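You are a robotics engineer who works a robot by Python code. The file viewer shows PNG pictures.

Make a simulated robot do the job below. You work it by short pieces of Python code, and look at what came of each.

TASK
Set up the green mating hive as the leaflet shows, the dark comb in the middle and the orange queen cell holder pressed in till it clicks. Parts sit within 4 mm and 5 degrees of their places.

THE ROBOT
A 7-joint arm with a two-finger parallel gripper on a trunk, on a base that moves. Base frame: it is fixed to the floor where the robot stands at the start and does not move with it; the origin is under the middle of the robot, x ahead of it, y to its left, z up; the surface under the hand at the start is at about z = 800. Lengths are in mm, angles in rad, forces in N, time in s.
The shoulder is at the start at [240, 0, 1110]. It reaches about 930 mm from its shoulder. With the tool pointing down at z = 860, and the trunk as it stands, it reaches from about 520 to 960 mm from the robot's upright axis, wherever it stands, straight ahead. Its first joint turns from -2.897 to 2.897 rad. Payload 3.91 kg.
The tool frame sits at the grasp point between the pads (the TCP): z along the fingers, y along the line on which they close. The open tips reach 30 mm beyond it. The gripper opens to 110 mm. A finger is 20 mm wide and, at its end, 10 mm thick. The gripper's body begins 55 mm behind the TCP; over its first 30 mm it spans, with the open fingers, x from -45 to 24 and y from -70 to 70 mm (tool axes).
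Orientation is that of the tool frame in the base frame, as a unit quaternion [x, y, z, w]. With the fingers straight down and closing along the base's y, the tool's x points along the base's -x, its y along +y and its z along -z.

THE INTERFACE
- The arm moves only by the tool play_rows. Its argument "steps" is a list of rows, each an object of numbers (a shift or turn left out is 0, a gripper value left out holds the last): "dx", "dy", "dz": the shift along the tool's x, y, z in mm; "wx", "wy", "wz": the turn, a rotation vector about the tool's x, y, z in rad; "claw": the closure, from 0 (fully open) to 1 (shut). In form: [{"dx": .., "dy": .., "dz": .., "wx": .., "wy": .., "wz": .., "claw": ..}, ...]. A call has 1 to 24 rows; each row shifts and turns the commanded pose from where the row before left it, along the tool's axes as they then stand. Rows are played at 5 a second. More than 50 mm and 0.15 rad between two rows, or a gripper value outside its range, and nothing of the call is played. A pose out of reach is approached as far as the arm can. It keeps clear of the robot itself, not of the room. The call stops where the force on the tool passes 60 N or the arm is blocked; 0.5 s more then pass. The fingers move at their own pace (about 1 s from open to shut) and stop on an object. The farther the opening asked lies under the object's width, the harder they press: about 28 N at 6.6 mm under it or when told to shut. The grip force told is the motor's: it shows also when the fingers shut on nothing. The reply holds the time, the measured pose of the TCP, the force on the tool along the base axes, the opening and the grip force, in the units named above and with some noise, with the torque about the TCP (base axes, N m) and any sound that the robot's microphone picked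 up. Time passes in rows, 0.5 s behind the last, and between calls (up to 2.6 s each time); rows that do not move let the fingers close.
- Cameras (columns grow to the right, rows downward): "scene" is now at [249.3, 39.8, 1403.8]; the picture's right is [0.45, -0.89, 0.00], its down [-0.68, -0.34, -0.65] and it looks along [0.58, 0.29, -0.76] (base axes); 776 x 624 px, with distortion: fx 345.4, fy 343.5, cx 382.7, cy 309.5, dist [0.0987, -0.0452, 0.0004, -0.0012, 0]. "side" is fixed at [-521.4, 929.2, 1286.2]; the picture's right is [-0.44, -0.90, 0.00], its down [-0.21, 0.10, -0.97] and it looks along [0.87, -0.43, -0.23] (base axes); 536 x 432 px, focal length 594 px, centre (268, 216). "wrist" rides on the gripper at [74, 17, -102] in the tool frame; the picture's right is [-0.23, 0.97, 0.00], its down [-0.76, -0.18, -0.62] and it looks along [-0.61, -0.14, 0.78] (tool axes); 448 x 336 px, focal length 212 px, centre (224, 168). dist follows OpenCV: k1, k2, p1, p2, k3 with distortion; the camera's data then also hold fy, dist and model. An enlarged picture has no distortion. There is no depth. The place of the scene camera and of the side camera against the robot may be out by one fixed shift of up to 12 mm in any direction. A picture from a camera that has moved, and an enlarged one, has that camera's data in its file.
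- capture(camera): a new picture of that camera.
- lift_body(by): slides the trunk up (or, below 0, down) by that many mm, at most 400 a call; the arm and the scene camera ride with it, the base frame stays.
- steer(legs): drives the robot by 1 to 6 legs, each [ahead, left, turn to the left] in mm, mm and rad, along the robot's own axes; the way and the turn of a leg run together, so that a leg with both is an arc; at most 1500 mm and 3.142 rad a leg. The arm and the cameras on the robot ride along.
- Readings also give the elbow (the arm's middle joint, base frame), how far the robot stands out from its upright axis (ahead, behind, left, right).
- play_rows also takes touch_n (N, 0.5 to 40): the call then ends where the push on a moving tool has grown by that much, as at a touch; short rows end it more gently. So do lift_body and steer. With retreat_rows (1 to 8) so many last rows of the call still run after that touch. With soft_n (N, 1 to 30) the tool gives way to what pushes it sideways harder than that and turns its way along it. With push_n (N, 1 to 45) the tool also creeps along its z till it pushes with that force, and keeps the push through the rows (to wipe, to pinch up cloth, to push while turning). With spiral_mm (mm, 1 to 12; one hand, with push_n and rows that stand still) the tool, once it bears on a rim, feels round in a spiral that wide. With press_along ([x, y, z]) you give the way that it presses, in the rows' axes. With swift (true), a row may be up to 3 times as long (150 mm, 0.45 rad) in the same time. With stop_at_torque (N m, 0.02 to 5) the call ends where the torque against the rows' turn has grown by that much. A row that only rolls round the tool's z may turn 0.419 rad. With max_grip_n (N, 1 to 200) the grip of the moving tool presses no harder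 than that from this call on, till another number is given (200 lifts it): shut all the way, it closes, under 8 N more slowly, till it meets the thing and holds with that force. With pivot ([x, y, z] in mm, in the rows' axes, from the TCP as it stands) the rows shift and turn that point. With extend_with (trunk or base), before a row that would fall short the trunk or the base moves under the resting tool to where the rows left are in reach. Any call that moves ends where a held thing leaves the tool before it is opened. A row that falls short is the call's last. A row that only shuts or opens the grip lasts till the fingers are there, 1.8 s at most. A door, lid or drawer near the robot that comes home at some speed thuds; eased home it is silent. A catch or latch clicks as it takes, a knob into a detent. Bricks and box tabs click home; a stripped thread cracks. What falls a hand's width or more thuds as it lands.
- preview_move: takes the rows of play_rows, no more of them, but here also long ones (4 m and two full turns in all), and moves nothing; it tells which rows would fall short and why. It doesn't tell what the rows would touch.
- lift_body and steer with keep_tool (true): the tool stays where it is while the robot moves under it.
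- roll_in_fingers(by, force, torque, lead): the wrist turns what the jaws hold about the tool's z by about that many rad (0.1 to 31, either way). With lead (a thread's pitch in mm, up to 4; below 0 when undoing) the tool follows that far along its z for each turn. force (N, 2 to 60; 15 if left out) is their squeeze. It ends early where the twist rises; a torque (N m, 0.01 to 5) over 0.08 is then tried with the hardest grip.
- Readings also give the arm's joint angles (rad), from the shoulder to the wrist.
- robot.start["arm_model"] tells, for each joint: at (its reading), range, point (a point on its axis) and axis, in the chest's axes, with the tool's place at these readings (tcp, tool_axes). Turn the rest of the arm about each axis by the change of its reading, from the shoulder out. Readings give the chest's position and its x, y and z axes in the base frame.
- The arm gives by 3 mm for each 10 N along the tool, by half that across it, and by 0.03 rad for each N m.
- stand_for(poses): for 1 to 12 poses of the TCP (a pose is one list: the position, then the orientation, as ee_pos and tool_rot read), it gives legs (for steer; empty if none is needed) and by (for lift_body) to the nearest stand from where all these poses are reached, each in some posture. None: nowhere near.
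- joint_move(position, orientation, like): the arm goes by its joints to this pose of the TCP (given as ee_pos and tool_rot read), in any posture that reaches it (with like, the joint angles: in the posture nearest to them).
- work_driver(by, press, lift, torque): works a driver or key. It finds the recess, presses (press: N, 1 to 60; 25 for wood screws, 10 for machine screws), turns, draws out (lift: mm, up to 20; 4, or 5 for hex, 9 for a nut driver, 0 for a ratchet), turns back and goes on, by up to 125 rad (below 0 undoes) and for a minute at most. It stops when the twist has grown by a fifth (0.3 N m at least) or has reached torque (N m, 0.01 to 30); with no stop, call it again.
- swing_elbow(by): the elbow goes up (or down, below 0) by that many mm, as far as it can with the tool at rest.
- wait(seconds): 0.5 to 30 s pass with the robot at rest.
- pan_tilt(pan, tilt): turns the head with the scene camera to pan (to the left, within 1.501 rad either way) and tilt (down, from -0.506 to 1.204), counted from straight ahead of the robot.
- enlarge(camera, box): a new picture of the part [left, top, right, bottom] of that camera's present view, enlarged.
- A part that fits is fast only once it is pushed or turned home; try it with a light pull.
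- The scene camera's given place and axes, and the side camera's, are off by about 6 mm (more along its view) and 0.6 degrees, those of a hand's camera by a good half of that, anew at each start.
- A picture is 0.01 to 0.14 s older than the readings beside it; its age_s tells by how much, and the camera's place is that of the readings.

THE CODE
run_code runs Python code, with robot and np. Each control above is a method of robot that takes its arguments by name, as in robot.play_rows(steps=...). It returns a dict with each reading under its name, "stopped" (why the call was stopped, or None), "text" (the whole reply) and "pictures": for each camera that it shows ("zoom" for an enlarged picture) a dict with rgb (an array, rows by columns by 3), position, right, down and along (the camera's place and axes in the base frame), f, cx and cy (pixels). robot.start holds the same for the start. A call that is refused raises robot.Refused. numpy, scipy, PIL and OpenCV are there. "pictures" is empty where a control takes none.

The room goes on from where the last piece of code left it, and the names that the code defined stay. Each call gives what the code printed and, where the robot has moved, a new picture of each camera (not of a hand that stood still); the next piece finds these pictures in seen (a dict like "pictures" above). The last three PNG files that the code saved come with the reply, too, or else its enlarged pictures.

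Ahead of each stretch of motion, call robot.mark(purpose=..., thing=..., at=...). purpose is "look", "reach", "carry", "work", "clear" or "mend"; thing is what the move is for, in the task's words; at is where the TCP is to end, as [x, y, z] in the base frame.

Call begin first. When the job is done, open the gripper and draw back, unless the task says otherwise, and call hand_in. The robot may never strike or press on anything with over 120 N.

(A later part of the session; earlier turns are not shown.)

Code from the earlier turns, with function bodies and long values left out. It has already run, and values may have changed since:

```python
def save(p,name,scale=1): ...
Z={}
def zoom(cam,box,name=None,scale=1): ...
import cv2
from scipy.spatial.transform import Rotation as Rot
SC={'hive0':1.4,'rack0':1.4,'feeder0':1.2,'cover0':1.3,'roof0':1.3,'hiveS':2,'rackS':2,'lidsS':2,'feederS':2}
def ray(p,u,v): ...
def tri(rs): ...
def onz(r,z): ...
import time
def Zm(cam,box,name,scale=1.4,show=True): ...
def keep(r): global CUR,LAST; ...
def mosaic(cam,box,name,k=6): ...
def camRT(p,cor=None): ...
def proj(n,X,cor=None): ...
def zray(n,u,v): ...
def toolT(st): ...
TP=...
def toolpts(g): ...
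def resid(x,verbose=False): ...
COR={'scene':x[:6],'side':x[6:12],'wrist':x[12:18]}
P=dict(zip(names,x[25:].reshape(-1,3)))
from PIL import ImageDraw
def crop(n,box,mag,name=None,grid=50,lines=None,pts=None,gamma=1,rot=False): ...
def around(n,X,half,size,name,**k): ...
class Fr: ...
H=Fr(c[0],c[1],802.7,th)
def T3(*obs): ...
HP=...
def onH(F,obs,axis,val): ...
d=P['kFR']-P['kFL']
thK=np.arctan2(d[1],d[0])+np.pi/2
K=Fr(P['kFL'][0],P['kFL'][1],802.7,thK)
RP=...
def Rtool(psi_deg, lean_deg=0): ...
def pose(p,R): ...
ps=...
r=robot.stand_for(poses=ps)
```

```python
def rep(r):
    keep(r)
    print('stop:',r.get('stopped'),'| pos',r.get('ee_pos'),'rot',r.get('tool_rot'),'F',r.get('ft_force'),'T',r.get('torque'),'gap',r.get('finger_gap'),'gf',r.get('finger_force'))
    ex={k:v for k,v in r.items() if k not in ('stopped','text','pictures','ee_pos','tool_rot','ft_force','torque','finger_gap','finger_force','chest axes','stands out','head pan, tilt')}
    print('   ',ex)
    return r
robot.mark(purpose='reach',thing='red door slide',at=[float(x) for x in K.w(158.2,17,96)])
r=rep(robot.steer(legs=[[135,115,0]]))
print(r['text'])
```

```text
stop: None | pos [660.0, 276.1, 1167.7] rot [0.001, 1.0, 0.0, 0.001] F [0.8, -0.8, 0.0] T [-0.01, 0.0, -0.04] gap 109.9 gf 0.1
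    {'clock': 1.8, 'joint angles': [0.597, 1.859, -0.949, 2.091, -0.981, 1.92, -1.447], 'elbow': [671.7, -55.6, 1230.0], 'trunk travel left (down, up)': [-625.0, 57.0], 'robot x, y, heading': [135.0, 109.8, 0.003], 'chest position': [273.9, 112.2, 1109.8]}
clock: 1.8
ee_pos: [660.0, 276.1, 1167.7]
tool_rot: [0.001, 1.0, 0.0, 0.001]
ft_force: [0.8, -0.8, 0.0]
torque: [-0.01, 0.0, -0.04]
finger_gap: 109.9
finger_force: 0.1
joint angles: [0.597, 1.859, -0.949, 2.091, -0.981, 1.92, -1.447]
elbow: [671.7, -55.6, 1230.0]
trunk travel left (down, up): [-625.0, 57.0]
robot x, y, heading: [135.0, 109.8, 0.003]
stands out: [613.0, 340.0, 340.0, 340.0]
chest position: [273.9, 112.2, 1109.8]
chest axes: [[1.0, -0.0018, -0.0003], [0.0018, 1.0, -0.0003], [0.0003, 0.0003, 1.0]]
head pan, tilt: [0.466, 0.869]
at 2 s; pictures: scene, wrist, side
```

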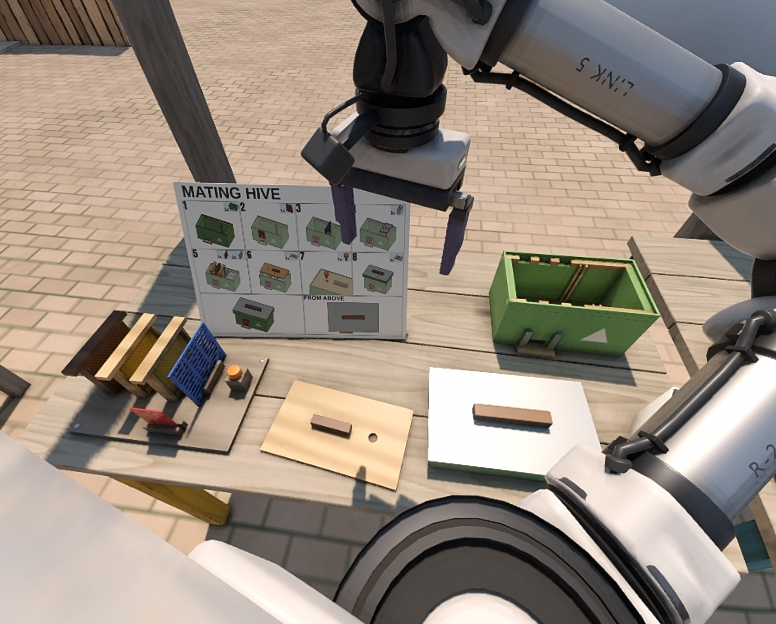

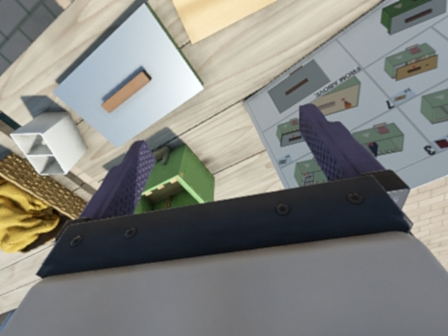

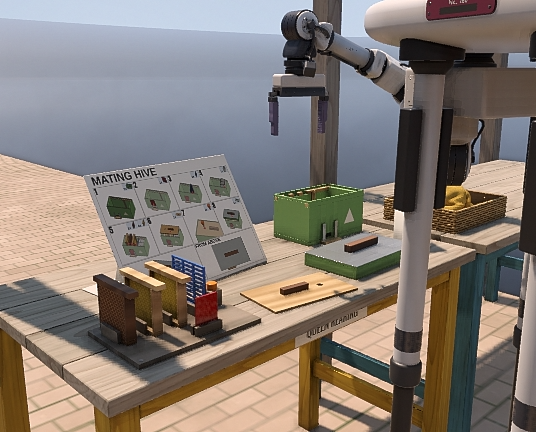

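```python
q=mosaic('scene',[50,160,680,500],'C1'); save(q,'C1.png',0.4); print(q['position'],q['along'],q['spread'])
q=mosaic('wrist',[0,0,448,230],'W1'); save(q,'W1.png',0.5); print(q['position'],q['along'])
q=mosaic('side',[255,65,345,140],'S1'); 
for n,s in (('C1',.4),('W1',.5)): Z[n+'h']=Z[n]; SC[n+'h']=s
u,v=proj('C1',[800,420,930])[0]
crop('C1',[u-520,v-330,u+330,v+330],1.6,'leaf1')
```

```text
[ 384.6  151.5 1403.7] [ 0.58  0.29 -0.76] [0. 0. 0.]
[ 588.6  292.7 1270.8] [ 0.61 -0.14 -0.78]
at 2 s; pictures: C1.png, W1.png, leaf1.png
```

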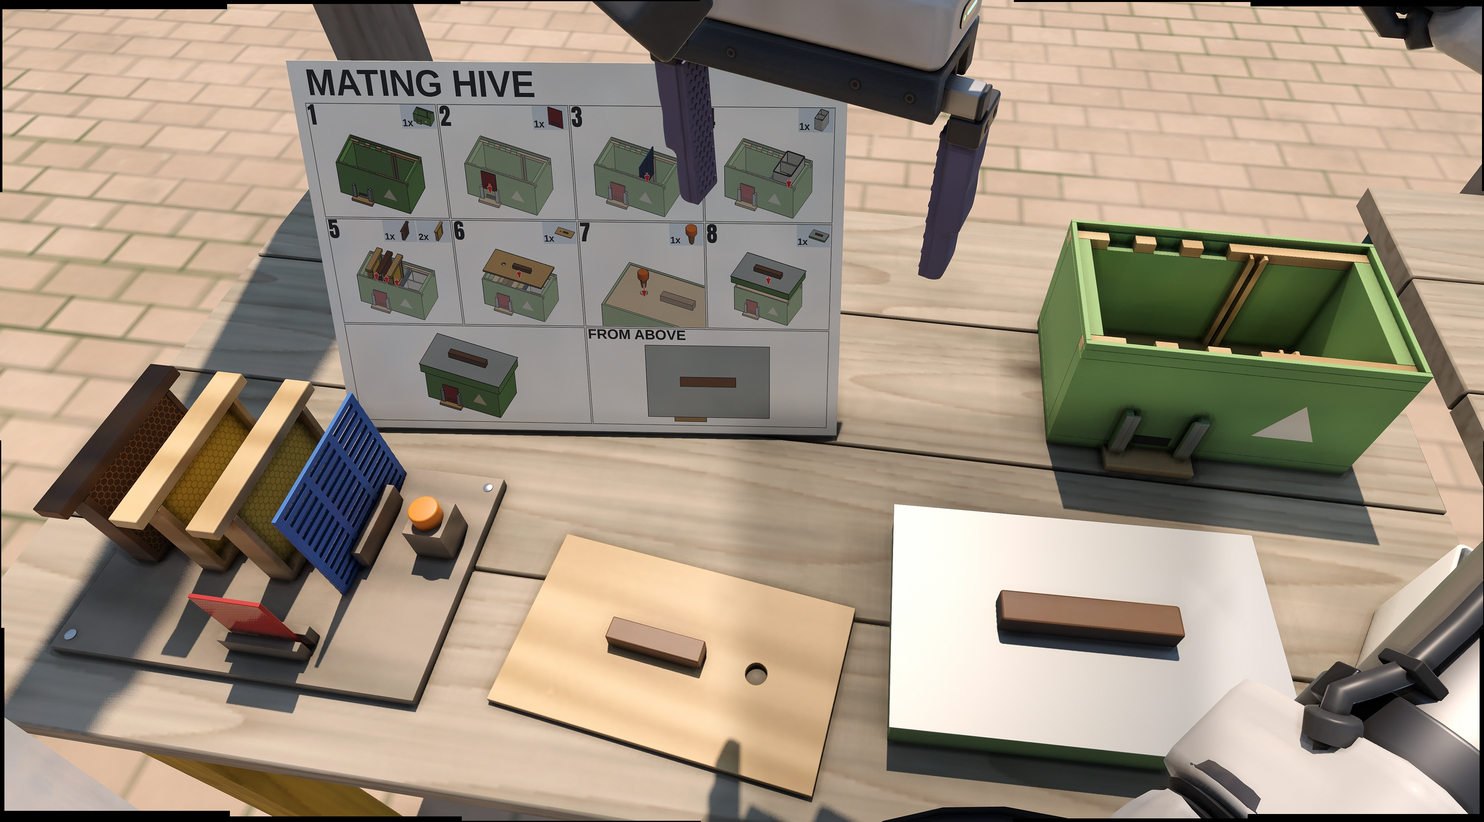

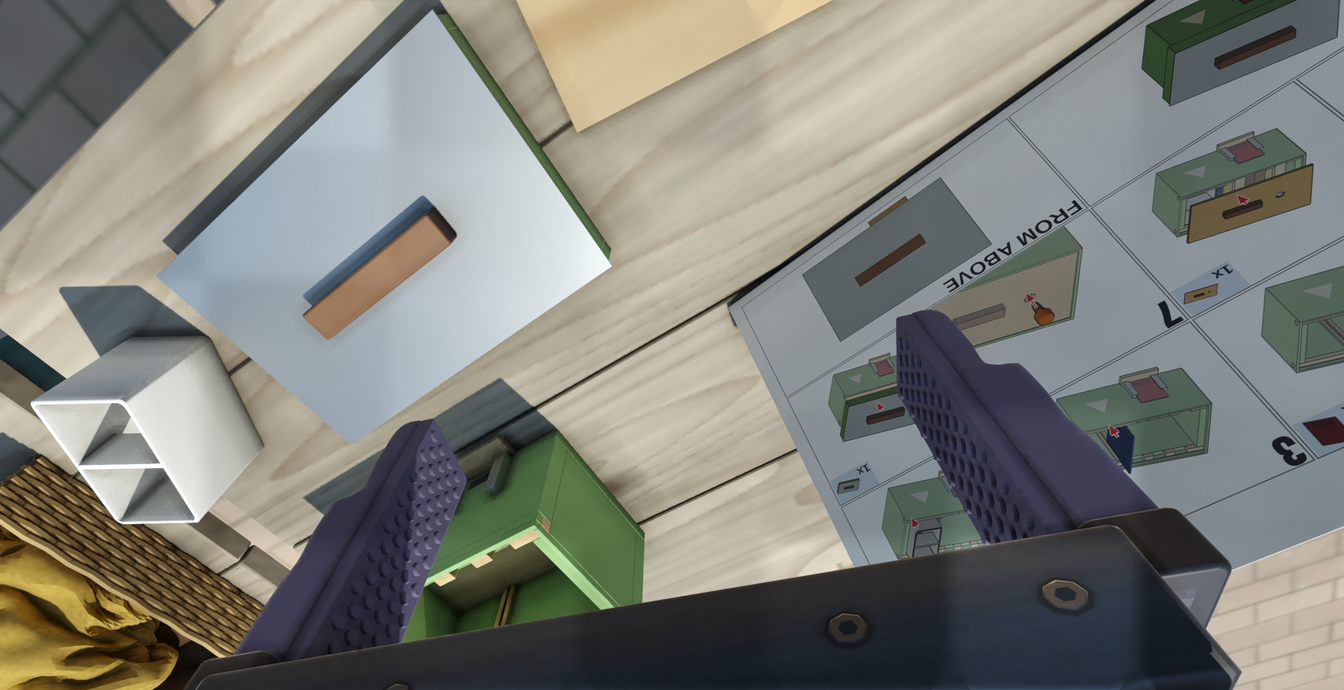

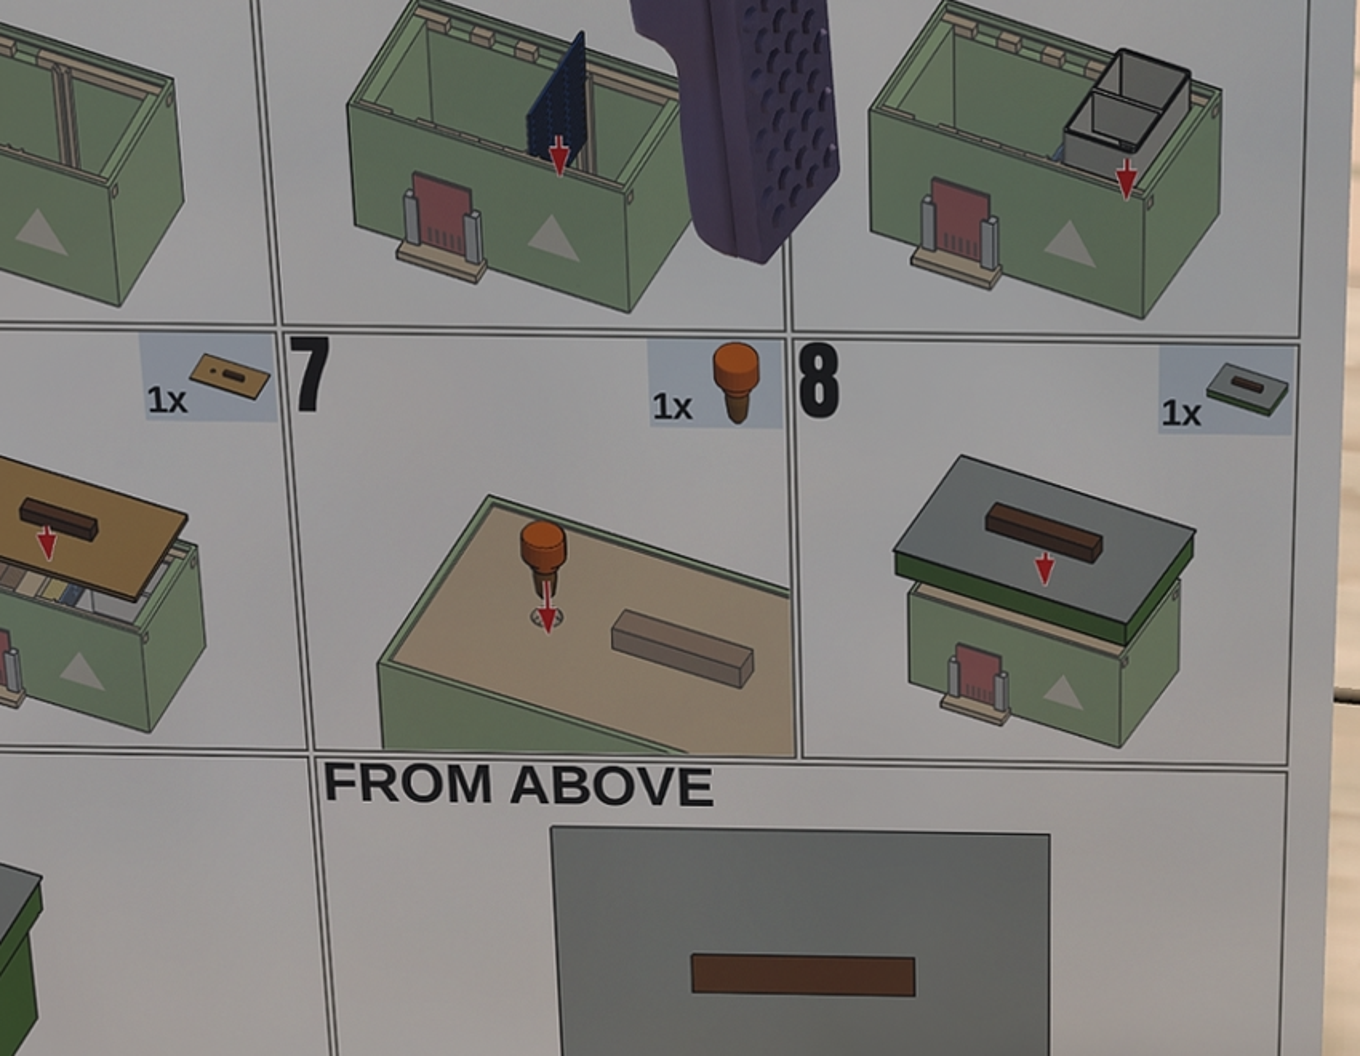

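```python
for i in range(3):
    r=robot.capture(camera='wrist'); p=r['pictures']['wrist']; print(r['text'][:200],p['position'],p['along']*100,p['right']*100,p['age_s'])
for i in range(2):
    r=robot.preview_move(steps=[{'dx':200,'dy':300,'dz':200}]); print(r['text'], list(r['pictures']))
for n in ('W0','W1'):
    R,o=toolT(Z[n]['st']); print(n,(Z[n]['position']-o)@R,Z[n]['along']@R*100,Z[n]['right']@R*100)
```

```text
taken [ 588.6  292.7 1270.8] [ 60.8  -14.17 -78.12] [22.82 97.36  0.09] 0.05
taken [ 588.6  292.7 1270.8] [ 60.8  -14.17 -78.12] [22.82 97.36  0.09] 0.05
taken [ 588.6  292.7 1270.8] [ 60.8  -14.17 -78.12] [22.82 97.36  0.09] 0.05
every row is in reach []
every row is in reach []
W0 [  72.39   16.31 -103.41] [-60.63 -14.29  78.22] [-22.71  97.39   0.19]
W1 [  71.23   16.46 -103.24] [-60.67 -14.05  78.24] [-22.63  97.41  -0.04]
at 2 s; pictures: scene, wrist, side
```

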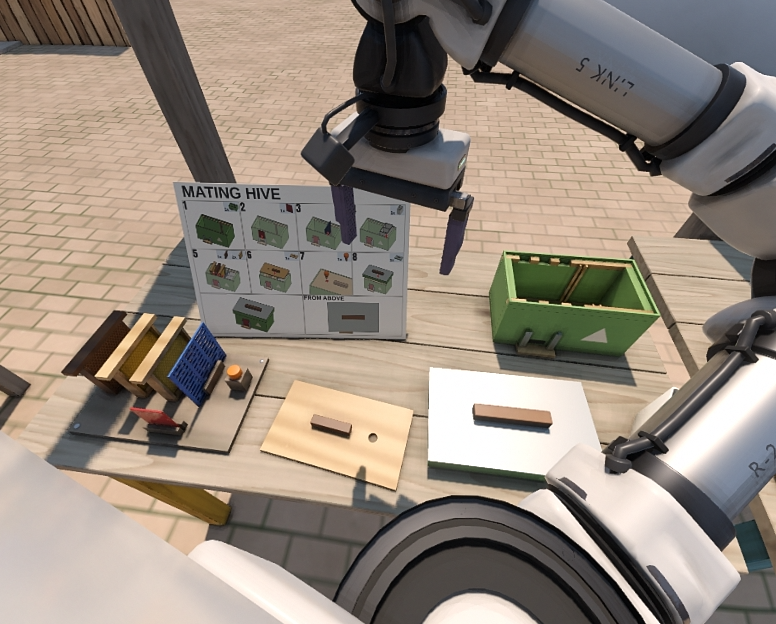

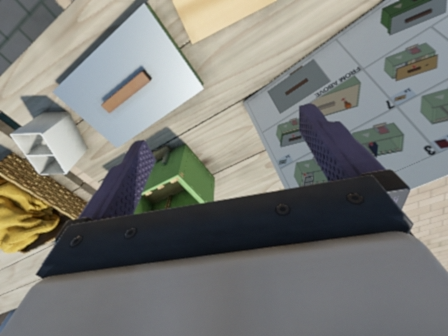

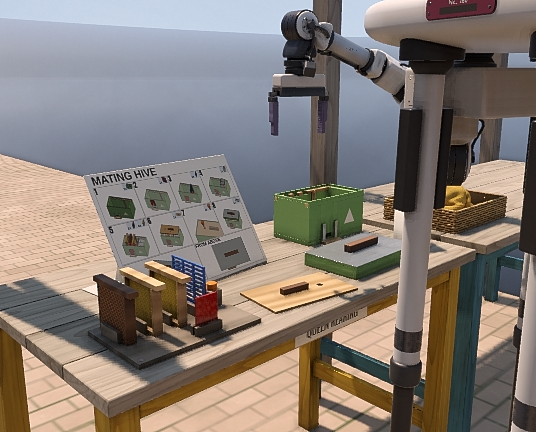

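```python
from scipy import ndimage as ndi
V={}
class NS:
    def __init__(s,d): s.__dict__=d
def setpose(n,x,y,z,thdeg,rx=0,ry=0):
    V.update({n+'_x':x,n+'_y':y,n+'_z':z,n+'_th':np.radians(thdeg)*1000,n+'_rx':rx,n+'_ry':ry})
def getT(n,v=None):
    v=v or V
    R=Rot.from_euler('ZXY',[v[n+'_th']/1000-np.pi/2,v[n+'_rx']/1000,v[n+'_ry']/1000]).as_matrix()
    return R,np.array([v[n+'_x'],v[n+'_y'],v[n+'_z']])
def setT(n,R,o):
    a=Rot.from_matrix(R).as_euler('ZXY'); setpose(n,*o,np.degrees(a[0]+np.pi/2),a[1]*1000,a[2]*1000)
def W_(n,*p):
    R,o=getT(n); return o+np.array(p[0] if len(p)==1 else p,float)@R.T
def L_(n,X):
    R,o=getT(n); return (np.array(X,float)-o)@R
V.update(hA=119.5,hB=69.3,hT=128,hL=121,hAr=116,hBr=66,hAi=104,hBi=54,hN=111.2,hBn=64,nc=-39.4,npi=37.7,nw=10.5,gc=30.8,gi=2.5,go=7,gB=49.8,gT=118.6,dc=-39.3,dgo=31.1,dgi=20.4,dgB=78.4,dgT=57.4,bw=34.5,bB=91.8,bT=8,hF=12)
def m_hive(v):
    b=[(-v.hA,v.hA,-v.hB,v.hB,0,v.hF)]
    for s in (1,-1):
        S=lambda a,c:tuple(sorted((s*a,s*c)))
        b+=[(-v.hA,v.hA)+S(v.hBi,v.hB)+(0,v.hN),(-v.hA,v.hA)+S(v.hBn,v.hB)+(0,v.hL),(-v.hA,v.hA)+S(v.hBr,v.hB)+(0,v.hT)]
        b+=[S(v.hAi,v.hA)+(-v.hB,v.hB,0,v.hL),S(v.hAr,v.hA)+(-v.hB,v.hB,0,v.hT)]
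        e=[-v.hA]+[v.nc+i*v.npi+j*v.nw for i in (-1,0,1) for j in (-1,1)]+[v.hA]
        for i in range(4): b.append((e[2*i],e[2*i+1])+S(v.hBi,v.hB)+(0,v.hL))
        b+=[(v.gc-v.go,v.gc-v.gi)+S(v.gB,v.hB)+(0,v.gT),(v.gc+v.gi,v.gc+v.go)+S(v.gB,v.hB)+(0,v.gT)]
        b+=[tuple(v.dc+x for x in S(25.5,v.dgo))+(-v.dgB,-v.hB,0,v.dgT),tuple(v.dc+x for x in S(v.dgi,v.dgo))+(-v.dgB,-v.dgB+3,0,v.dgT)]
    b.append((v.dc-v.bw,v.dc+v.bw,-v.bB,-v.hB,0,v.bT))
    return b
V.update(rA=130.8,rB=81.2,rT=34.4,rAi=128.5,rBi=79,rhA=60,rhB=10,rhT=53.8,rhc=0,cA=114.8,cB=65,cT=5.2,chc=-13,chA=35,chB=8,chT=19.4,kA=272,kB=200,kT=9.7,dW=24.8,dD=1.3,dH=71,eB=53,eD=1.5,eH=106.5,mW=9.9,mB=62.8,mT=100.4,mU=91.4,mBi=48.2,mWi=9.6,fA=31,fB=52,fT=101,fw=2.2,fd=1.2)
def m_roof(v): return [(-v.rA,v.rA,-v.rB,v.rB,v.rT-0.8,v.rT),(-v.rAi,v.rAi,-v.rBi,v.rBi,0,v.rT),(v.rhc-v.rhA,v.rhc+v.rhA,-v.rhB,v.rhB,v.rT-1,v.rhT)]
def m_cover(v): return [(-v.cA,v.cA,-v.cB,v.cB,0,v.cT),(v.chc-v.chA,v.chc+v.chA,-v.chB,v.chB,1,v.chT)]
V.update(sa=158,sw=29.6,sb0=15.1,sb1=21.9,sb2=27,sb3=33.8,sT=27,oa=245,ob=118.4,ow=15,oT=43)
def m_rack(v): return [(0,v.kA,0,v.kB,0,v.kT),(v.sa-v.sw,v.sa+v.sw,v.sb0,v.sb1,1,v.sT),(v.sa-v.sw,v.sa+v.sw,v.sb2,v.sb3,1,v.sT),(v.oa-v.ow,v.oa+v.ow,v.ob-v.ow,v.ob+v.ow,1,v.oT)]
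def m_door(v): return [(-v.dW,v.dW,-v.dD,v.dD,0,v.dH)]
def m_ex(v): return [(-v.eD,v.eD,-v.eB,v.eB,0,v.eH)]
def m_comb(v): return [(-v.mW,v.mW,-v.mB,v.mB,v.mU,v.mT),(-v.mWi,v.mWi,-v.mBi,-v.mBi+6,0,v.mU+1),(-v.mWi,v.mWi,v.mBi-6,v.mBi,0,v.mU+1),(-v.mWi,v.mWi,-v.mBi,v.mBi,0,6),(-3,3,-v.mBi,v.mBi,0,v.mU+1)]
def m_feeder(v): return [(-v.fA,-v.fA+v.fw,-v.fB,v.fB,0,v.fT),(v.fA-v.fw,v.fA,-v.fB,v.fB,0,v.fT),(-v.fA,v.fA,-v.fB,-v.fB+v.fw,0,v.fT),(-v.fA,v.fA,v.fB-v.fw,v.fB,0,v.fT),(-v.fA,v.fA,-v.fd,v.fd,50,v.fT),(-v.fA,v.fA,-v.fB,v.fB,0,2)]
MOD={'hive':m_hive,'roof':m_roof,'cover':m_cover,'rack':m_rack,'door':m_door,'ex':m_ex,'dark':m_comb,'l1':m_comb,'l2':m_comb,'feeder':m_feeder}
ZT=802.7
setpose('hive',H.o[0],H.o[1],ZT,np.degrees(H.th))
def rectpose(n,a):
    FL,FR,BL,BR=[P[a+k] for k in ('FL','FR','BL','BR')]; c=(FL+FR+BL+BR)/4; d=FR+BR-FL-BL; e=BL+BR-FL-FR
    th=np.arctan2(d[1],d[0])+np.pi/2 if n!='feeder' else np.arctan2(e[1],e[0])
    setpose(n,c[0],c[1],ZT,np.degrees(th))
rectpose('roof','r');rectpose('cover','c');rectpose('feeder','f')
setpose('rack',*K.o,np.degrees(K.th))
setpose('door',*K.w(158.2,24.5,9.9),np.degrees(K.th))
setpose('ex',*K.w(188.5,118.4,9.9),np.degrees(K.th),0,-8)
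for n,a in (('dark',29.6),('l1',84.2),('l2',138.6)): setpose(n,*K.w(a,118.7,9.9),np.degrees(K.th))
print(L_('cover',P['chBL']),L_('cover',P['chBR']),L_('cover',P['chole']),L_('roof',P['rhBL']),L_('roof',P['rhFR']),L_('rack',P['screwBR']),L_('rack',P['screwFL']))
print([L_('feeder',P[k]) for k in ('fFL','fFR','fBL','fBR')])
# camera corrections and per-shot perturbations live in V
for c in COR:
    for i in range(6): V[f'{c}_c{i}']=COR[c][i]
for n in Z: Z[n]['shot']={'scene':'C0','side':'S','wrist':'W0'}[Z[n]['cam']]
for n in ('C1','C1h','leaf1'): Z[n]['shot']='C1'
for n in ('W1','W1h'): Z[n]['shot']='W1'
def camRT(p,v=None):
    v=v or V
    if 'R0' not in p:
        R=np.stack([p['right'],p['down'],p['along']],1); U,_,Vt=np.linalg.svd(R); p['R0']=U@Vt
    R=p['R0']; c=np.array([v[f"{p['cam']}_c{i}"]+v.get(f"{p['shot']}_p{i}",0) for i in range(6)])
    return R@Rot.from_rotvec(c[3:]/1000).as_matrix(), np.array(p['position'])+R@c[:3]
def boxedges(B):
    B=np.array(B,float); E=[]
    for ax in range(3):
        o=[i for i in range(3) if i!=ax]
        for i in (0,1):
            for j in (0,1):
                e=np.zeros((len(B),2,3)); e[:,0,ax]=B[:,2*ax]; e[:,1,ax]=B[:,2*ax+1]
                e[:,:,o[0]]=B[:,2*o[0]+i,None]; e[:,:,o[1]]=B[:,2*o[1]+j,None]; E.append(e)
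    return np.concatenate(E)
def inside(B,X):
    B=np.array(B); return ((X[:,None,:]>B[None,:,0::2])&(X[:,None,:]<B[None,:,1::2])).all(2).any(1)
def hit(B,o,X,eps=0.4):
    B=np.array(B,float); d=X-o; Ln=np.linalg.norm(d,axis=1); d=d/Ln[:,None]; d[np.abs(d)<1e-9]=1e-9
    t1=(B[None,:,0::2]+0.03-o)/d[:,None,:]; t2=(B[None,:,1::2]-0.03-o)/d[:,None,:]
    tn=np.minimum(t1,t2).max(2); tf=np.maximum(t1,t2).min(2)
    return ((tn<tf)&(tn<Ln[:,None]-eps)&(tf>0)).any(1)
def gripboxes(gap):
    g=gap/2
    b=[(-24,24,-61,61,-112,-54),(-45,45,-45,45,-260,-105),(66,115,-5,45,-150,-106)]
    for s in (1,-1):
        S=lambda a,c:tuple(sorted((s*a,s*c)))
        b+=[(-10.5,10.5)+S(g-0.3,g+11)+(-46,30.5),(-10.5,10.5)+S(g,g+17)+(-70,3)]
    return b
def samples(obj,step=3.0):
    B=MOD[obj](NS(V)); E=boxedges(B); out=[]
    for i,e in enumerate(E):
        Ln=np.linalg.norm(e[1]-e[0])
        if Ln<4: continue
        n=max(2,int(Ln/step)); t=(1.5+(Ln-3)*(np.arange(n)+.5)/n)/Ln
        X=e[0]+t[:,None]*(e[1]-e[0]); ax=np.argmax(np.abs(e[1]-e[0])); o=np.eye(3)[[k for k in range(3) if k!=ax]]*0.15
        occ=sum(inside(B,X+a*o[0]+b*o[1]).astype(int) for a in (1,-1) for b in (1,-1))
        ok=(occ==1)|(occ==3)
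        out+=[(i,tt) for tt in t[ok]]
    out=np.array(out); idx=out[:,0].astype(int); t=out[:,1]
    X=E[idx,0]+t[:,None]*(E[idx,1]-E[idx,0]); D=E[idx,1]-E[idx,0]; D/=np.linalg.norm(D,axis=1)[:,None]
    return idx,t,X,D
def visible(n,Xw,tool=True):
    R,o=camRT(Z[n]); vis=((Xw-o)@R)[:,2]>30
    for ob in MOD:
        Ro,oo=getT(ob); vis&=~hit(MOD[ob](NS(V)),(o-oo)@Ro,(Xw-oo)@Ro)
    if tool:
        Rt,ot=toolT(Z[n]['st']); gb=gripboxes(Z[n]['st']['finger_gap'])
        if Z[n]['cam']=='wrist': gb=gb[:2]+gb[3:]
        vis&=~hit(gb,(o-ot)@Rt,(Xw-ot)@Rt)
    uv=proj(n,Xw)/SC.get(n,1); h,w=Z[n]['rgb'].shape[:2]
    return vis&(uv[:,0]>12)&(uv[:,1]>12)&(uv[:,0]<w-12)&(uv[:,1]<h-12)
def overlay(n,objs=None,box=None,size=1400,name='ov',obs=None,gamma=0.85,center=None,half=None):
    h,w=Z[n]['rgb'].shape[:2]
    if center is not None:
        u,v=proj(n,center)[0]/SC.get(n,1); hx,hy=(half,half*.75) if np.isscalar(half) else half; box=[u-hx,v-hy,u+hx,v+hy]
    box=[int(b) for b in (box or [0,0,w,h])]; mag=size/(box[2]-box[0])
    im=crop(n,box,mag,name,gamma=gamma); d=ImageDraw.Draw(im)
    for ob in (MOD if objs is None else objs):
        idx,t,X,D=samples(ob,1.5); Xw=W_(ob,X); vis=visible(n,Xw)
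        if not vis.any(): continue
        uv=(proj(n,Xw[vis])/SC.get(n,1)-box[:2])*mag
        for u,v in uv: d.rectangle([u-1,v-1,u,v],fill=(255,0,255))
    im.save(name+'.png')
overlay('C1',name='o1',size=1800);overlay('W1',name='o2');overlay('S0',name='o3')
```

```text
[-49.07   7.3   19.2 ] [19.45  7.03 19.62] [58.42  0.05  5.33] [-58.84  10.27  53.47] [ 58.6  -10.05  53.79] [263.02 166.76  10.45] [ 9.04  9.61 10.45]
[array([-31.11, -51.56, 100.3 ]), array([ 31.11, -51.24, 100.67]), array([-30.93,  50.62, 101.54]), array([ 30.93,  52.19, 101.48])]
Traceback (most recent call last):
  File "code19", line 57, in <module>
    for n in Z: Z[n]['shot']={'scene':'C0','side':'S','wrist':'W0'}[Z[n]['cam']]
                                                                    ~~~~^^^^^^^
KeyError: 'cam'
at 2 s; pictures: none, as the robot has not moved
```

```python
for n in 'abc': Z.pop(n,None)
V.update(chc=-14.8,chA=34.8,chB=7.5,rhA=59,kB=176.4)
for n in Z: Z[n]['shot']={'scene':'C0','side':'S','wrist':'W0'}[Z[n]['cam']]
for n in ('C1','C1h','leaf1'): Z[n]['shot']='C1'
for n in ('W1','W1h'): Z[n]['shot']='W1'
def camRT(p,v=None):
    v=v or V
    if 'R0' not in p:
        R=np.stack([p['right'],p['down'],p['along']],1); U,_,Vt=np.linalg.svd(R); p['R0']=U@Vt
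    R=p['R0']; c=np.array([v[f"{p['cam']}_c{i}"]+v.get(f"{p['shot']}_p{i}",0) for i in range(6)])
    return R@Rot.from_rotvec(c[3:]/1000).as_matrix(), np.array(p['position'])+R@c[:3]
def boxedges(B):
    B=np.array(B,float); E=[]
    for ax in range(3):
        o=[i for i in range(3) if i!=ax]
        for i in (0,1):
            for j in (0,1):
                e=np.zeros((len(B),2,3)); e[:,0,ax]=B[:,2*ax]; e[:,1,ax]=B[:,2*ax+1]
                e[:,:,o[0]]=B[:,2*o[0]+i,None]; e[:,:,o[1]]=B[:,2*o[1]+j,None]; E.append(e)
    return np.concatenate(E)
def inside(B,X):
    B=np.array(B); return ((X[:,None,:]>B[None,:,0::2])&(X[:,None,:]<B[None,:,1::2])).all(2).any(1)
def hit(B,o,X,eps=0.4):
    B=np.array(B,float); d=X-o; Ln=np.linalg.norm(d,axis=1); d=d/Ln[:,None]; d[np.abs(d)<1e-9]=1e-9
    t1=(B[None,:,0::2]+0.03-o)/d[:,None,:]; t2=(B[None,:,1::2]-0.03-o)/d[:,None,:]
    tn=np.minimum(t1,t2).max(2); tf=np.maximum(t1,t2).min(2)
    return ((tn<tf)&(tn<Ln[:,None]-eps)&(tf>0)).any(1)
def gripboxes(gap):
    g=gap/2
    b=[(-24,24,-61,61,-112,-54),(-10,10,-10,10,-100,-90)]
    b2=[(-45,45,-45,45,-260,-105),(66,115,-5,45,-150,-95)]
    for s in (1,-1):
        S=lambda a,c:tuple(sorted((s*a,s*c)))
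        b+=[(-10.5,10.5)+S(g-0.3,g+11)+(-46,30.5),(-10.5,10.5)+S(g,g+17)+(-70,3)]
    return b,b2
def samples(obj,step=3.0):
    B=MOD[obj](NS(V)); E=boxedges(B); out=[]
    for i,e in enumerate(E):
        Ln=np.linalg.norm(e[1]-e[0])
        if Ln<4: continue
        n=max(2,int(Ln/step)); t=(1.5+(Ln-3)*(np.arange(n)+.5)/n)/Ln
        X=e[0]+t[:,None]*(e[1]-e[0]); ax=np.argmax(np.abs(e[1]-e[0])); o=np.eye(3)[[k for k in range(3) if k!=ax]]*0.15
        occ=sum(inside(B,X+a*o[0]+b*o[1]).astype(int) for a in (1,-1) for b in (1,-1))
        ok=(occ==1)|(occ==3)
        out+=[(i,tt) for tt in t[ok]]
    out=np.array(out); idx=out[:,0].astype(int); t=out[:,1]
    X=E[idx,0]+t[:,None]*(E[idx,1]-E[idx,0]); D=E[idx,1]-E[idx,0]; D/=np.linalg.norm(D,axis=1)[:,None]
    return idx,t,X,D
def visible(n,Xw,tool=True):
    R,o=camRT(Z[n]); vis=((Xw-o)@R)[:,2]>30
    for ob in MOD:
        Ro,oo=getT(ob); vis&=~hit(MOD[ob](NS(V)),(o-oo)@Ro,(Xw-oo)@Ro)
    if tool:
        Rt,ot=toolT(Z[n]['st']); gb,g2=gripboxes(Z[n]['st']['finger_gap'])
        if Z[n]['cam']!='wrist': gb=gb+g2
        vis&=~hit(gb,(o-ot)@Rt,(Xw-ot)@Rt)
    uv=proj(n,Xw)/SC.get(n,1); h,w=Z[n]['rgb'].shape[:2]
    return vis&(uv[:,0]>12)&(uv[:,1]>12)&(uv[:,0]<w-12)&(uv[:,1]<h-12)
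def overlay(n,objs=None,box=None,size=1400,name='ov',obs=None,gamma=0.85,center=None,half=None):
    h,w=Z[n]['rgb'].shape[:2]
    if center is not None:
        u,v=proj(n,center)[0]/SC.get(n,1); hx,hy=(half,half*.75) if np.isscalar(half) else half; box=[u-hx,v-hy,u+hx,v+hy]
    box=[int(b) for b in (box or [0,0,w,h])]; mag=size/(box[2]-box[0])
    im=crop(n,box,mag,name,gamma=gamma); d=ImageDraw.Draw(im)
    for ob in (MOD if objs is None else objs):
        idx,t,X,D=samples(ob,1.5); Xw=W_(ob,X); vis=visible(n,Xw)
        if not vis.any(): continue
        uv=(proj(n,Xw[vis])/SC.get(n,1)-box[:2])*mag
        for u,v in uv: d.rectangle([u-1,v-1,u,v],fill=(255,0,255))
    im.save(name+'.png')
overlay('C1',name='o1',size=1800);overlay('W1',name='o2');overlay('S0',name='o3')
```

```text
at 2 s; pictures: o1.png, o2.png, o3.png
```

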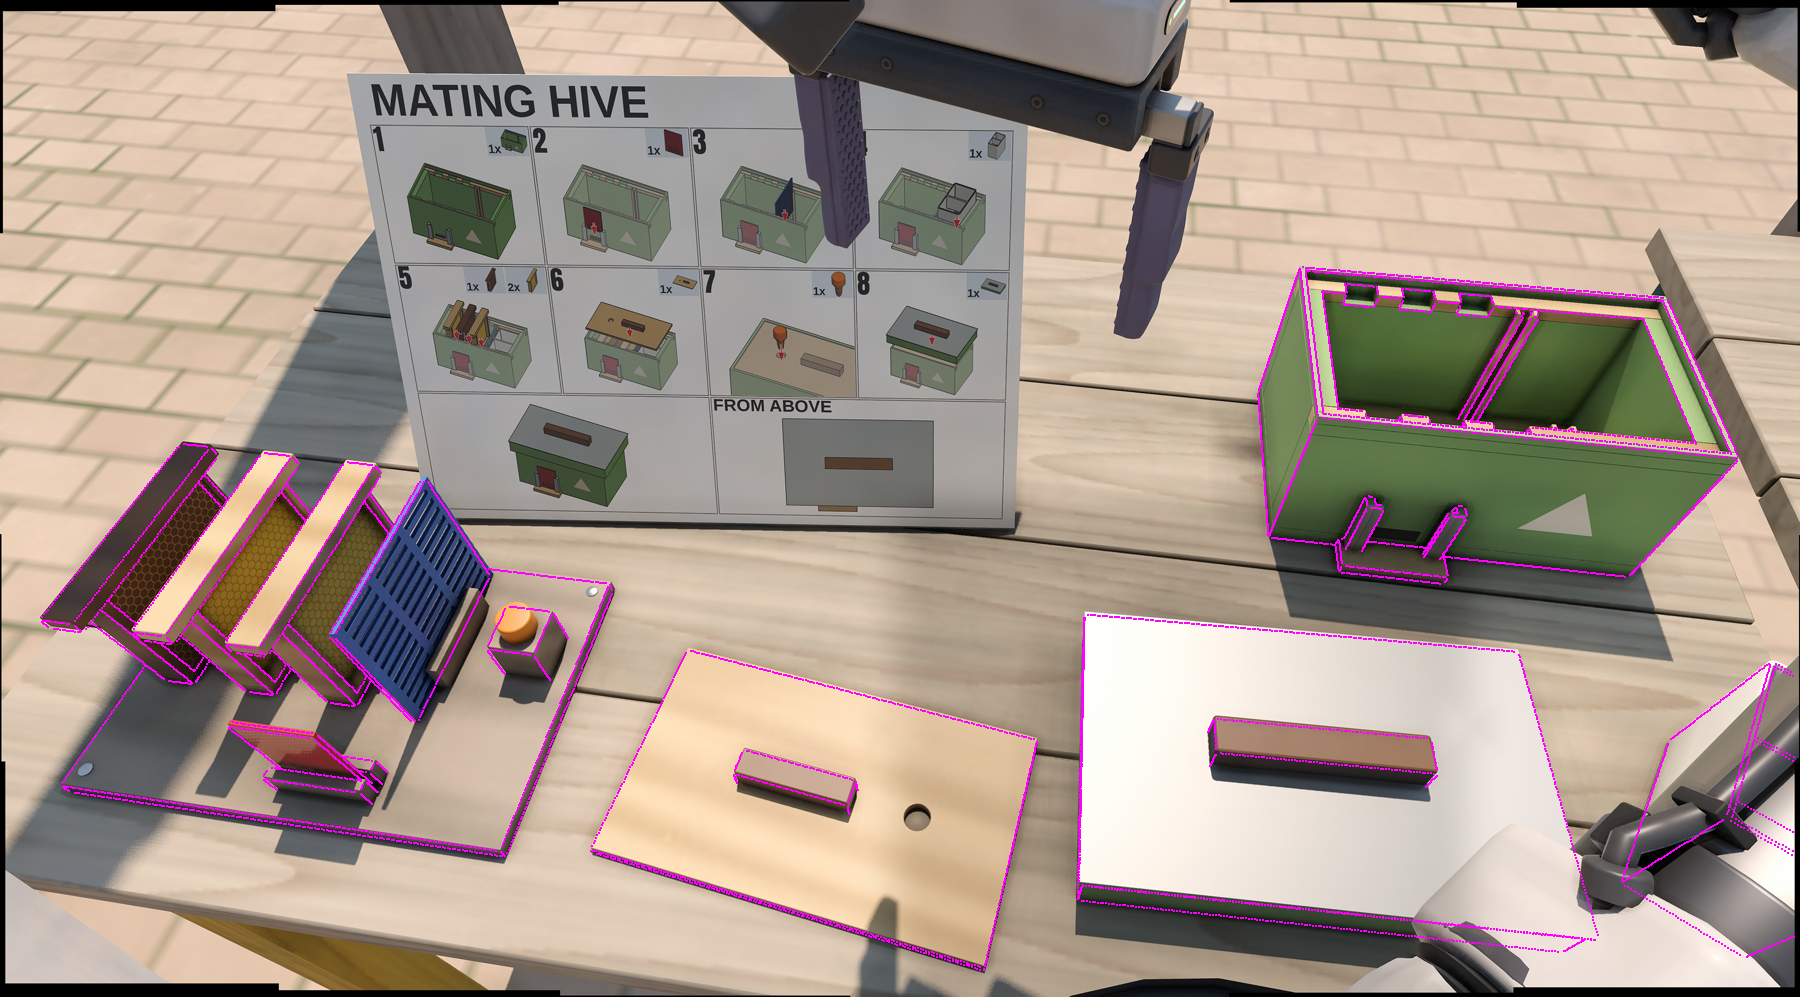

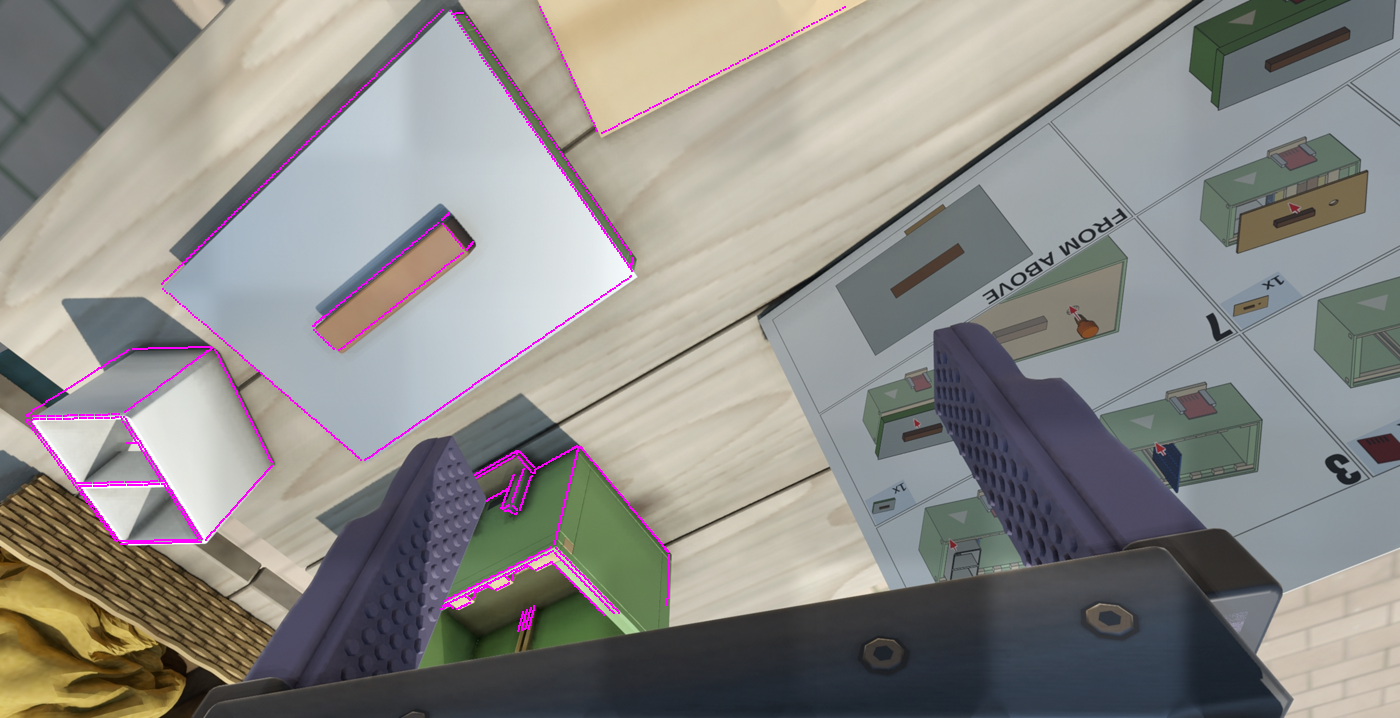

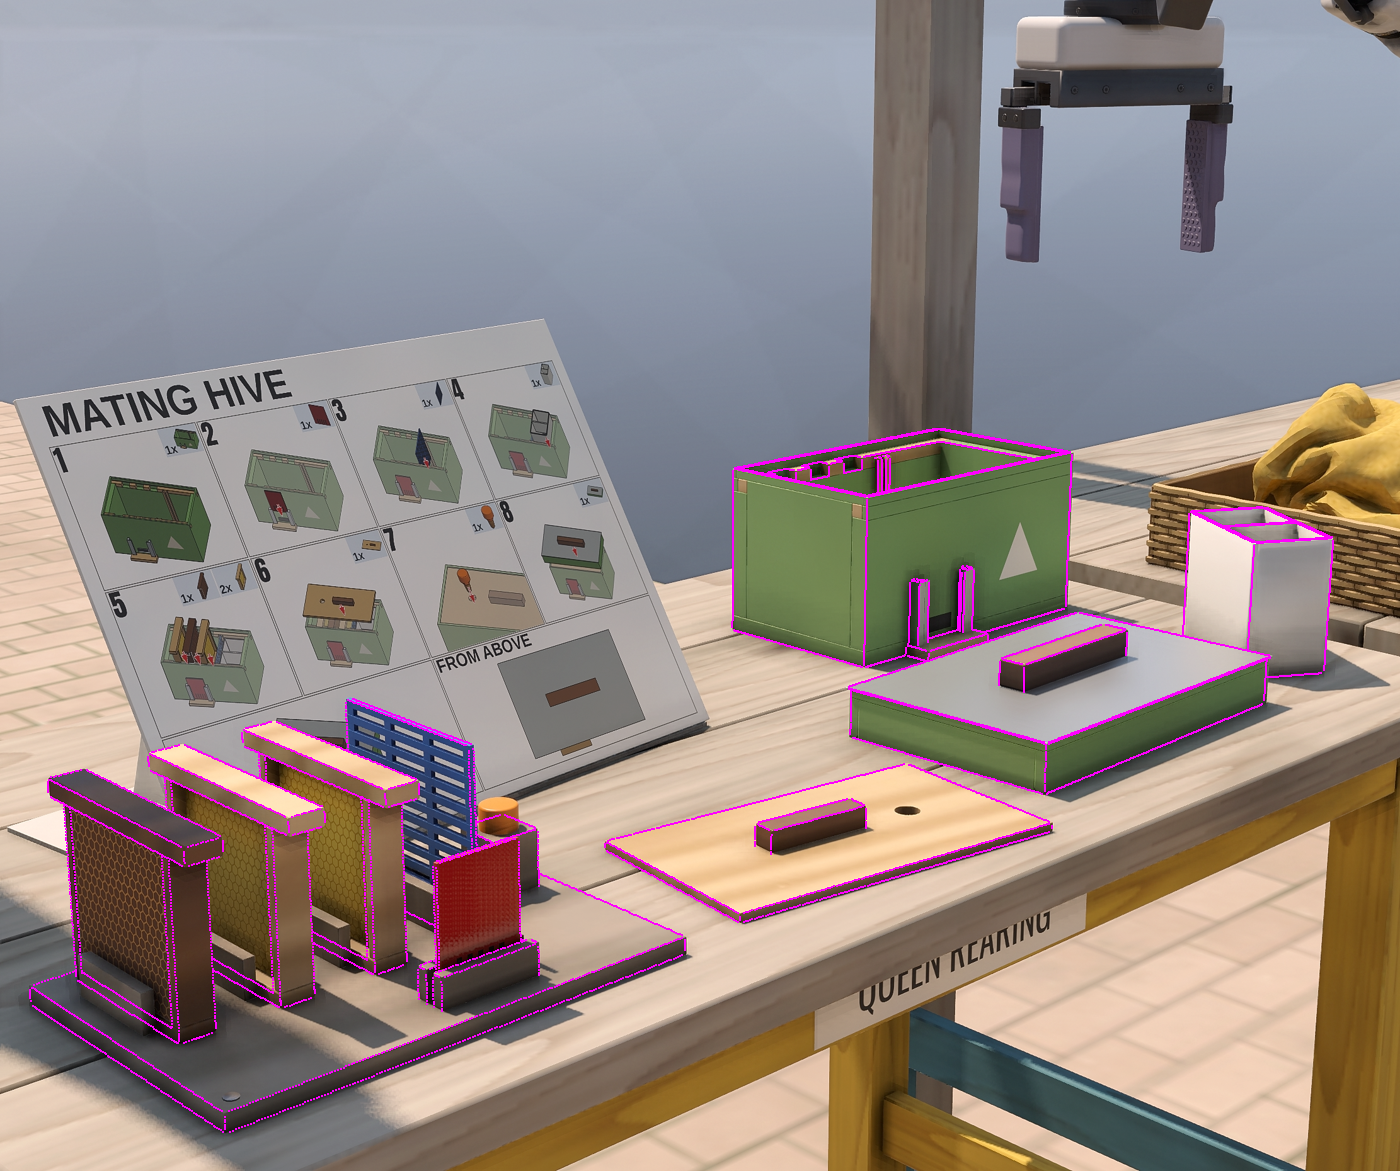

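```python
def detect(n,objs,w=4,step=3.0,thr=2.0):
    p=Z[n]
    if 'sm' not in p: p['sm']=cv2.GaussianBlur(p['rgb'].astype(np.float32),(0,0),0.8)
    out=[]
    for ob in objs:
        idx,t,X,D=samples(ob,step); Xw=W_(ob,X); vis=visible(n,Xw)
        if not vis.any(): continue
        idx,t,X,D,Xw=idx[vis],t[vis],X[vis],D[vis],Xw[vis]
        uv=proj(n,Xw); tv=proj(n,W_(ob,X+D))-uv; tl=np.linalg.norm(tv,axis=1); tv/=tl[:,None]+1e-9; nv=np.c_[-tv[:,1],tv[:,0]]
        s=np.arange(-w-1.5,w+1.51,0.25); a=np.arange(-3,3.1,1.0)
        G=uv[:,None,None,:]+s[None,:,None,None]*nv[:,None,None,:]+a[None,None,:,None]*tv[:,None,None,:]-0.5
        prof=np.stack([ndi.map_coordinates(p['sm'][...,c],[G[...,1],G[...,0]],order=1,mode='nearest').mean(2) for c in range(3)],-1)
        g=np.linalg.norm(ndi.gaussian_filter1d(prof,2,axis=1,order=1),axis=2)*4
        pk=(g[:,1:-1]>=g[:,:-2])&(g[:,1:-1]>g[:,2:])&(np.abs(s[1:-1])<=w)[None]
        sc=np.where(pk,np.sqrt(g[:,1:-1])*np.exp(-s[1:-1]**2/(2*(w*.8)**2))[None],0)
        j=sc.argmax(1)+1; ii=np.arange(len(j)); gm=g[ii,j]
        den=g[ii,j-1]-2*gm+g[ii,j+1]; off=s[j]+0.25*0.5*(g[ii,j-1]-g[ii,j+1])/np.where(den<0,den,-1)
        ok=(sc.max(1)>0)&(gm>thr*2)&(tl>0.25)
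        # per-edge consistency
        for e in np.unique(idx):
            m=ok&(idx==e); tot=(idx==e).sum()
            if m.sum()<max(2,0.35*tot): ok[idx==e]=False; continue
            if m.sum()>=5:
                tt=t[m];oo=off[m]; from scipy.stats import theilslopes
                sl=theilslopes(oo,tt)[0]; rr=oo-sl*tt; rr-=np.median(rr); good=np.abs(rr)<0.8
                if good.mean()<0.5: ok[idx==e]=False
                else: ok[np.where(m)[0][~good]]=False
        if ok.any():
            cnt=np.array([(idx[ok]==e).sum() for e in idx[ok]])
            out.append(dict(n=n,ob=ob,idx=idx[ok],t=t[ok],q=(uv+off[:,None]*nv)[ok],nv=nv[ok],w=1/np.sqrt(np.maximum(cnt/4,1))))
    return out
# real mount (camera in the tool frame)
Rt,ot=toolT(Z['W0']['st']); Rc,oc=camRT(Z['W0'])
RM0=Rt.T@Rc; oM=(oc-ot)@Rt
V.update(M0=oM[0],M1=oM[1],M2=oM[2],M3=0,M4=0,M5=0,sx=22.9,sz=-63.5,sy1=45.6,sy2=25,fx=9.5,fy=55.4,fz=30)
def mount(v=None):
    v=v or V; return RM0@Rot.from_rotvec(np.array([v['M3'],v['M4'],v['M5']])/1000).as_matrix(),np.array([v['M0'],v['M1'],v['M2']])
def toolAt(wn,v=None):
    Rc,oc=camRT(Z[wn],v); Rm,om=mount(v); R=Rc@Rm.T; return R,oc-R@om
TOBS=[(k,n,u,vv,'W0') for k in TP for n,u,vv in TP[k]]
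TOBS=[o for o in TOBS if o[:2]!=('fLf','fing0')]
PRI={}
def edge_res(obs,v,cache=None):
    ns=NS(v); E={}; T={}; r=[]
    for o in obs:
        ob=o['ob']; key=o.get('pose',ob)
        if ob not in E: E[ob]=boxedges(MOD[ob](ns))
        if key not in T: T[key]=getT(key,v)
        e=E[ob][o['idx']]; X=e[:,0]+o['t'][:,None]*(e[:,1]-e[:,0]); R,p=T[key]
        r.append(((proj(o['n'],X@R.T+p,v)-o['q'])*o['nv']).sum(1))
    return r
def fit(free,obs,extra=None,pri={},sig=0.6,nfev=12,verbose=True):
    x0=np.array([V.get(k,0.) for k in free],float); W=np.concatenate([o['w'] for o in obs]) if obs else np.zeros(0)
    pk=[(i,)+tuple(pri[k]) for i,k in enumerate(free) if k in pri]
    def mk(x):
        v=dict(V); v.update(zip(free,x))
        for a,b in TIE.items():
            if b in free: v[a]=v[b]
        return v
    def f(x):
        v=mk(x); e=np.concatenate(edge_res(obs,v))/sig if obs else np.zeros(0)
        e=np.sign(e)*np.sqrt(2*np.log1p(e*e/2))*W
        return np.r_[e,[(x[i]-m)/s for i,m,s in pk],extra(v) if extra else []]
    x=x0.copy(); r=f(x); lam=1e-3
    for it in range(nfev):
        J=np.stack([(f(x+0.01*np.eye(len(x))[i])-r)/0.01 for i in range(len(x))],1); A=J.T@J
        for _ in range(6):
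            dx=-np.linalg.solve(A+lam*np.eye(len(x)),J.T@r); r2=f(x+dx)
            if r2@r2<r@r: x=x+dx; r=r2; lam=max(lam/5,1e-4); break
            lam=lam*10+0.01
        if np.abs(dx).max()<0.02: break
    V.update(mk(x)); sd=np.sqrt(np.diag(np.linalg.inv(A+1e-6*np.eye(len(x)))))
    if verbose and obs:
        e=np.concatenate(edge_res(obs,V)); print('n',len(e),'med|e|',np.median(np.abs(e)).round(2),'<1px',(np.abs(e)<1).mean().round(2),'cost',round(r@r))
    return dict(zip(free,sd))
TIE={n+'_z':'hive_z' for n in ('roof','cover','rack','feeder')}
WSH=['W0','W1']
def reading_res(v,wn):
    R,o=toolAt(wn,v); Rr,orr=toolT(Z[wn]['st'])
    return list((o-orr)/0.5)+list(Rot.from_matrix(Rr.T@R).as_rotvec()/0.0015)
def extra0(v):
    r=[]; tp=toolpts([v[k] for k in ('sx','sz','sy1','sy2','fx','fy','fz')]); T={w:toolAt(w,v) for w in set(o[4] for o in TOBS)}
    for k,n,u,vv,w in TOBS:
        R,o=T[w]; r+=list((proj(n,o+R@tp[k],v)[0]-(u,vv))/(1.2 if k[0]=='s' else 3))
    for w in WSH: r+=reading_res(v,w)
    return r
def shotp(s): return [f'{s}_p{i}' for i in range(6)]
def shotpri(s,a=0.5,b=1.5): return {f'{s}_p{i}':(0,a if i<3 else b) for i in range(6)}
def posep(n,w='x y th'): return [n+'_'+k for k in w.split()]
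for c,a,b in (('scene',8,10),('side',8,10),('wrist',3,5)):
    PRI.update({f'{c}_c{i}':(0,a if i<3 else b) for i in range(6)})
for s in ('C0','C1','W0','W1'): PRI.update(shotpri(s))
PRI.update(fx=(10,1),fy=(55,.7),fz=(30,.5))
dims='hA hB hT hL hAr hBr hAi hBi hN nc npi nw gc go gB dc dgo dgi dgB dgT bw bB bT rA rB rT rAi rBi rhA rhB rhT cA cB cT chc chA chB chT kA kB kT dW dD dH eB eD eH mW mB mT mU mBi mWi fA fB fT sa sw sb0 sb1 sb2 sb3 sT oa ob ow oT'.split()
PRI.update({k:(V[k],1.0) for k in dims})
loose=['door','ex','dark','l1','l2']
for n in loose: PRI.update({n+'_rx':(0,15),n+'_ry':(0,15),n+'_th':(V['rack_th'],15)})
def extra1(v): return extra0(v)+[(v[n+'_z']-v['hive_z']-v['kT'])/0.1 for n in loose]
# screws of the gripper in the second stand's pictures
q=around('S1',toolAt('W1')[1]+[0,0,20],(230,200),1100,'fS1')
camfree=[f'{c}_c{i}' for c in ('scene','side','wrist') for i in range(6)]+sum([shotp(s) for s in ('C0','C1','W0','W1')],[])+[f'M{i}' for i in range(6)]+['sx','sz','sy1','sy2','fx','fy','fz']
objfree=['hive_z']+sum([posep(n) for n in ('hive','roof','cover','rack','feeder')],[])+sum([posep(n,'x y z th rx ry') for n in loose],[])
t0=time.time()
obs=sum([detect(n,MOD,w=7,step=6) for n in ('C1','W1')],[])
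fit(shotp('C1')+shotp('W1'),obs,pri={**shotpri('C1',2,4),**shotpri('W1',2,4)})
print([round(V[k],2) for k in shotp('C1')+shotp('W1')],time.time()-t0)
```

```text
n 3107 med|e| 0.72 <1px 0.62 cost 2127
[np.float64(0.2), np.float64(1.56), np.float64(-0.24), np.float64(0.68), np.float64(0.06), np.float64(0.16), np.float64(-1.21), np.float64(2.5), np.float64(0.58), np.float64(5.74), np.float64(-0.58), np.float64(2.28)] 3.585803270339966
at 2 s; pictures: fS1.png
```

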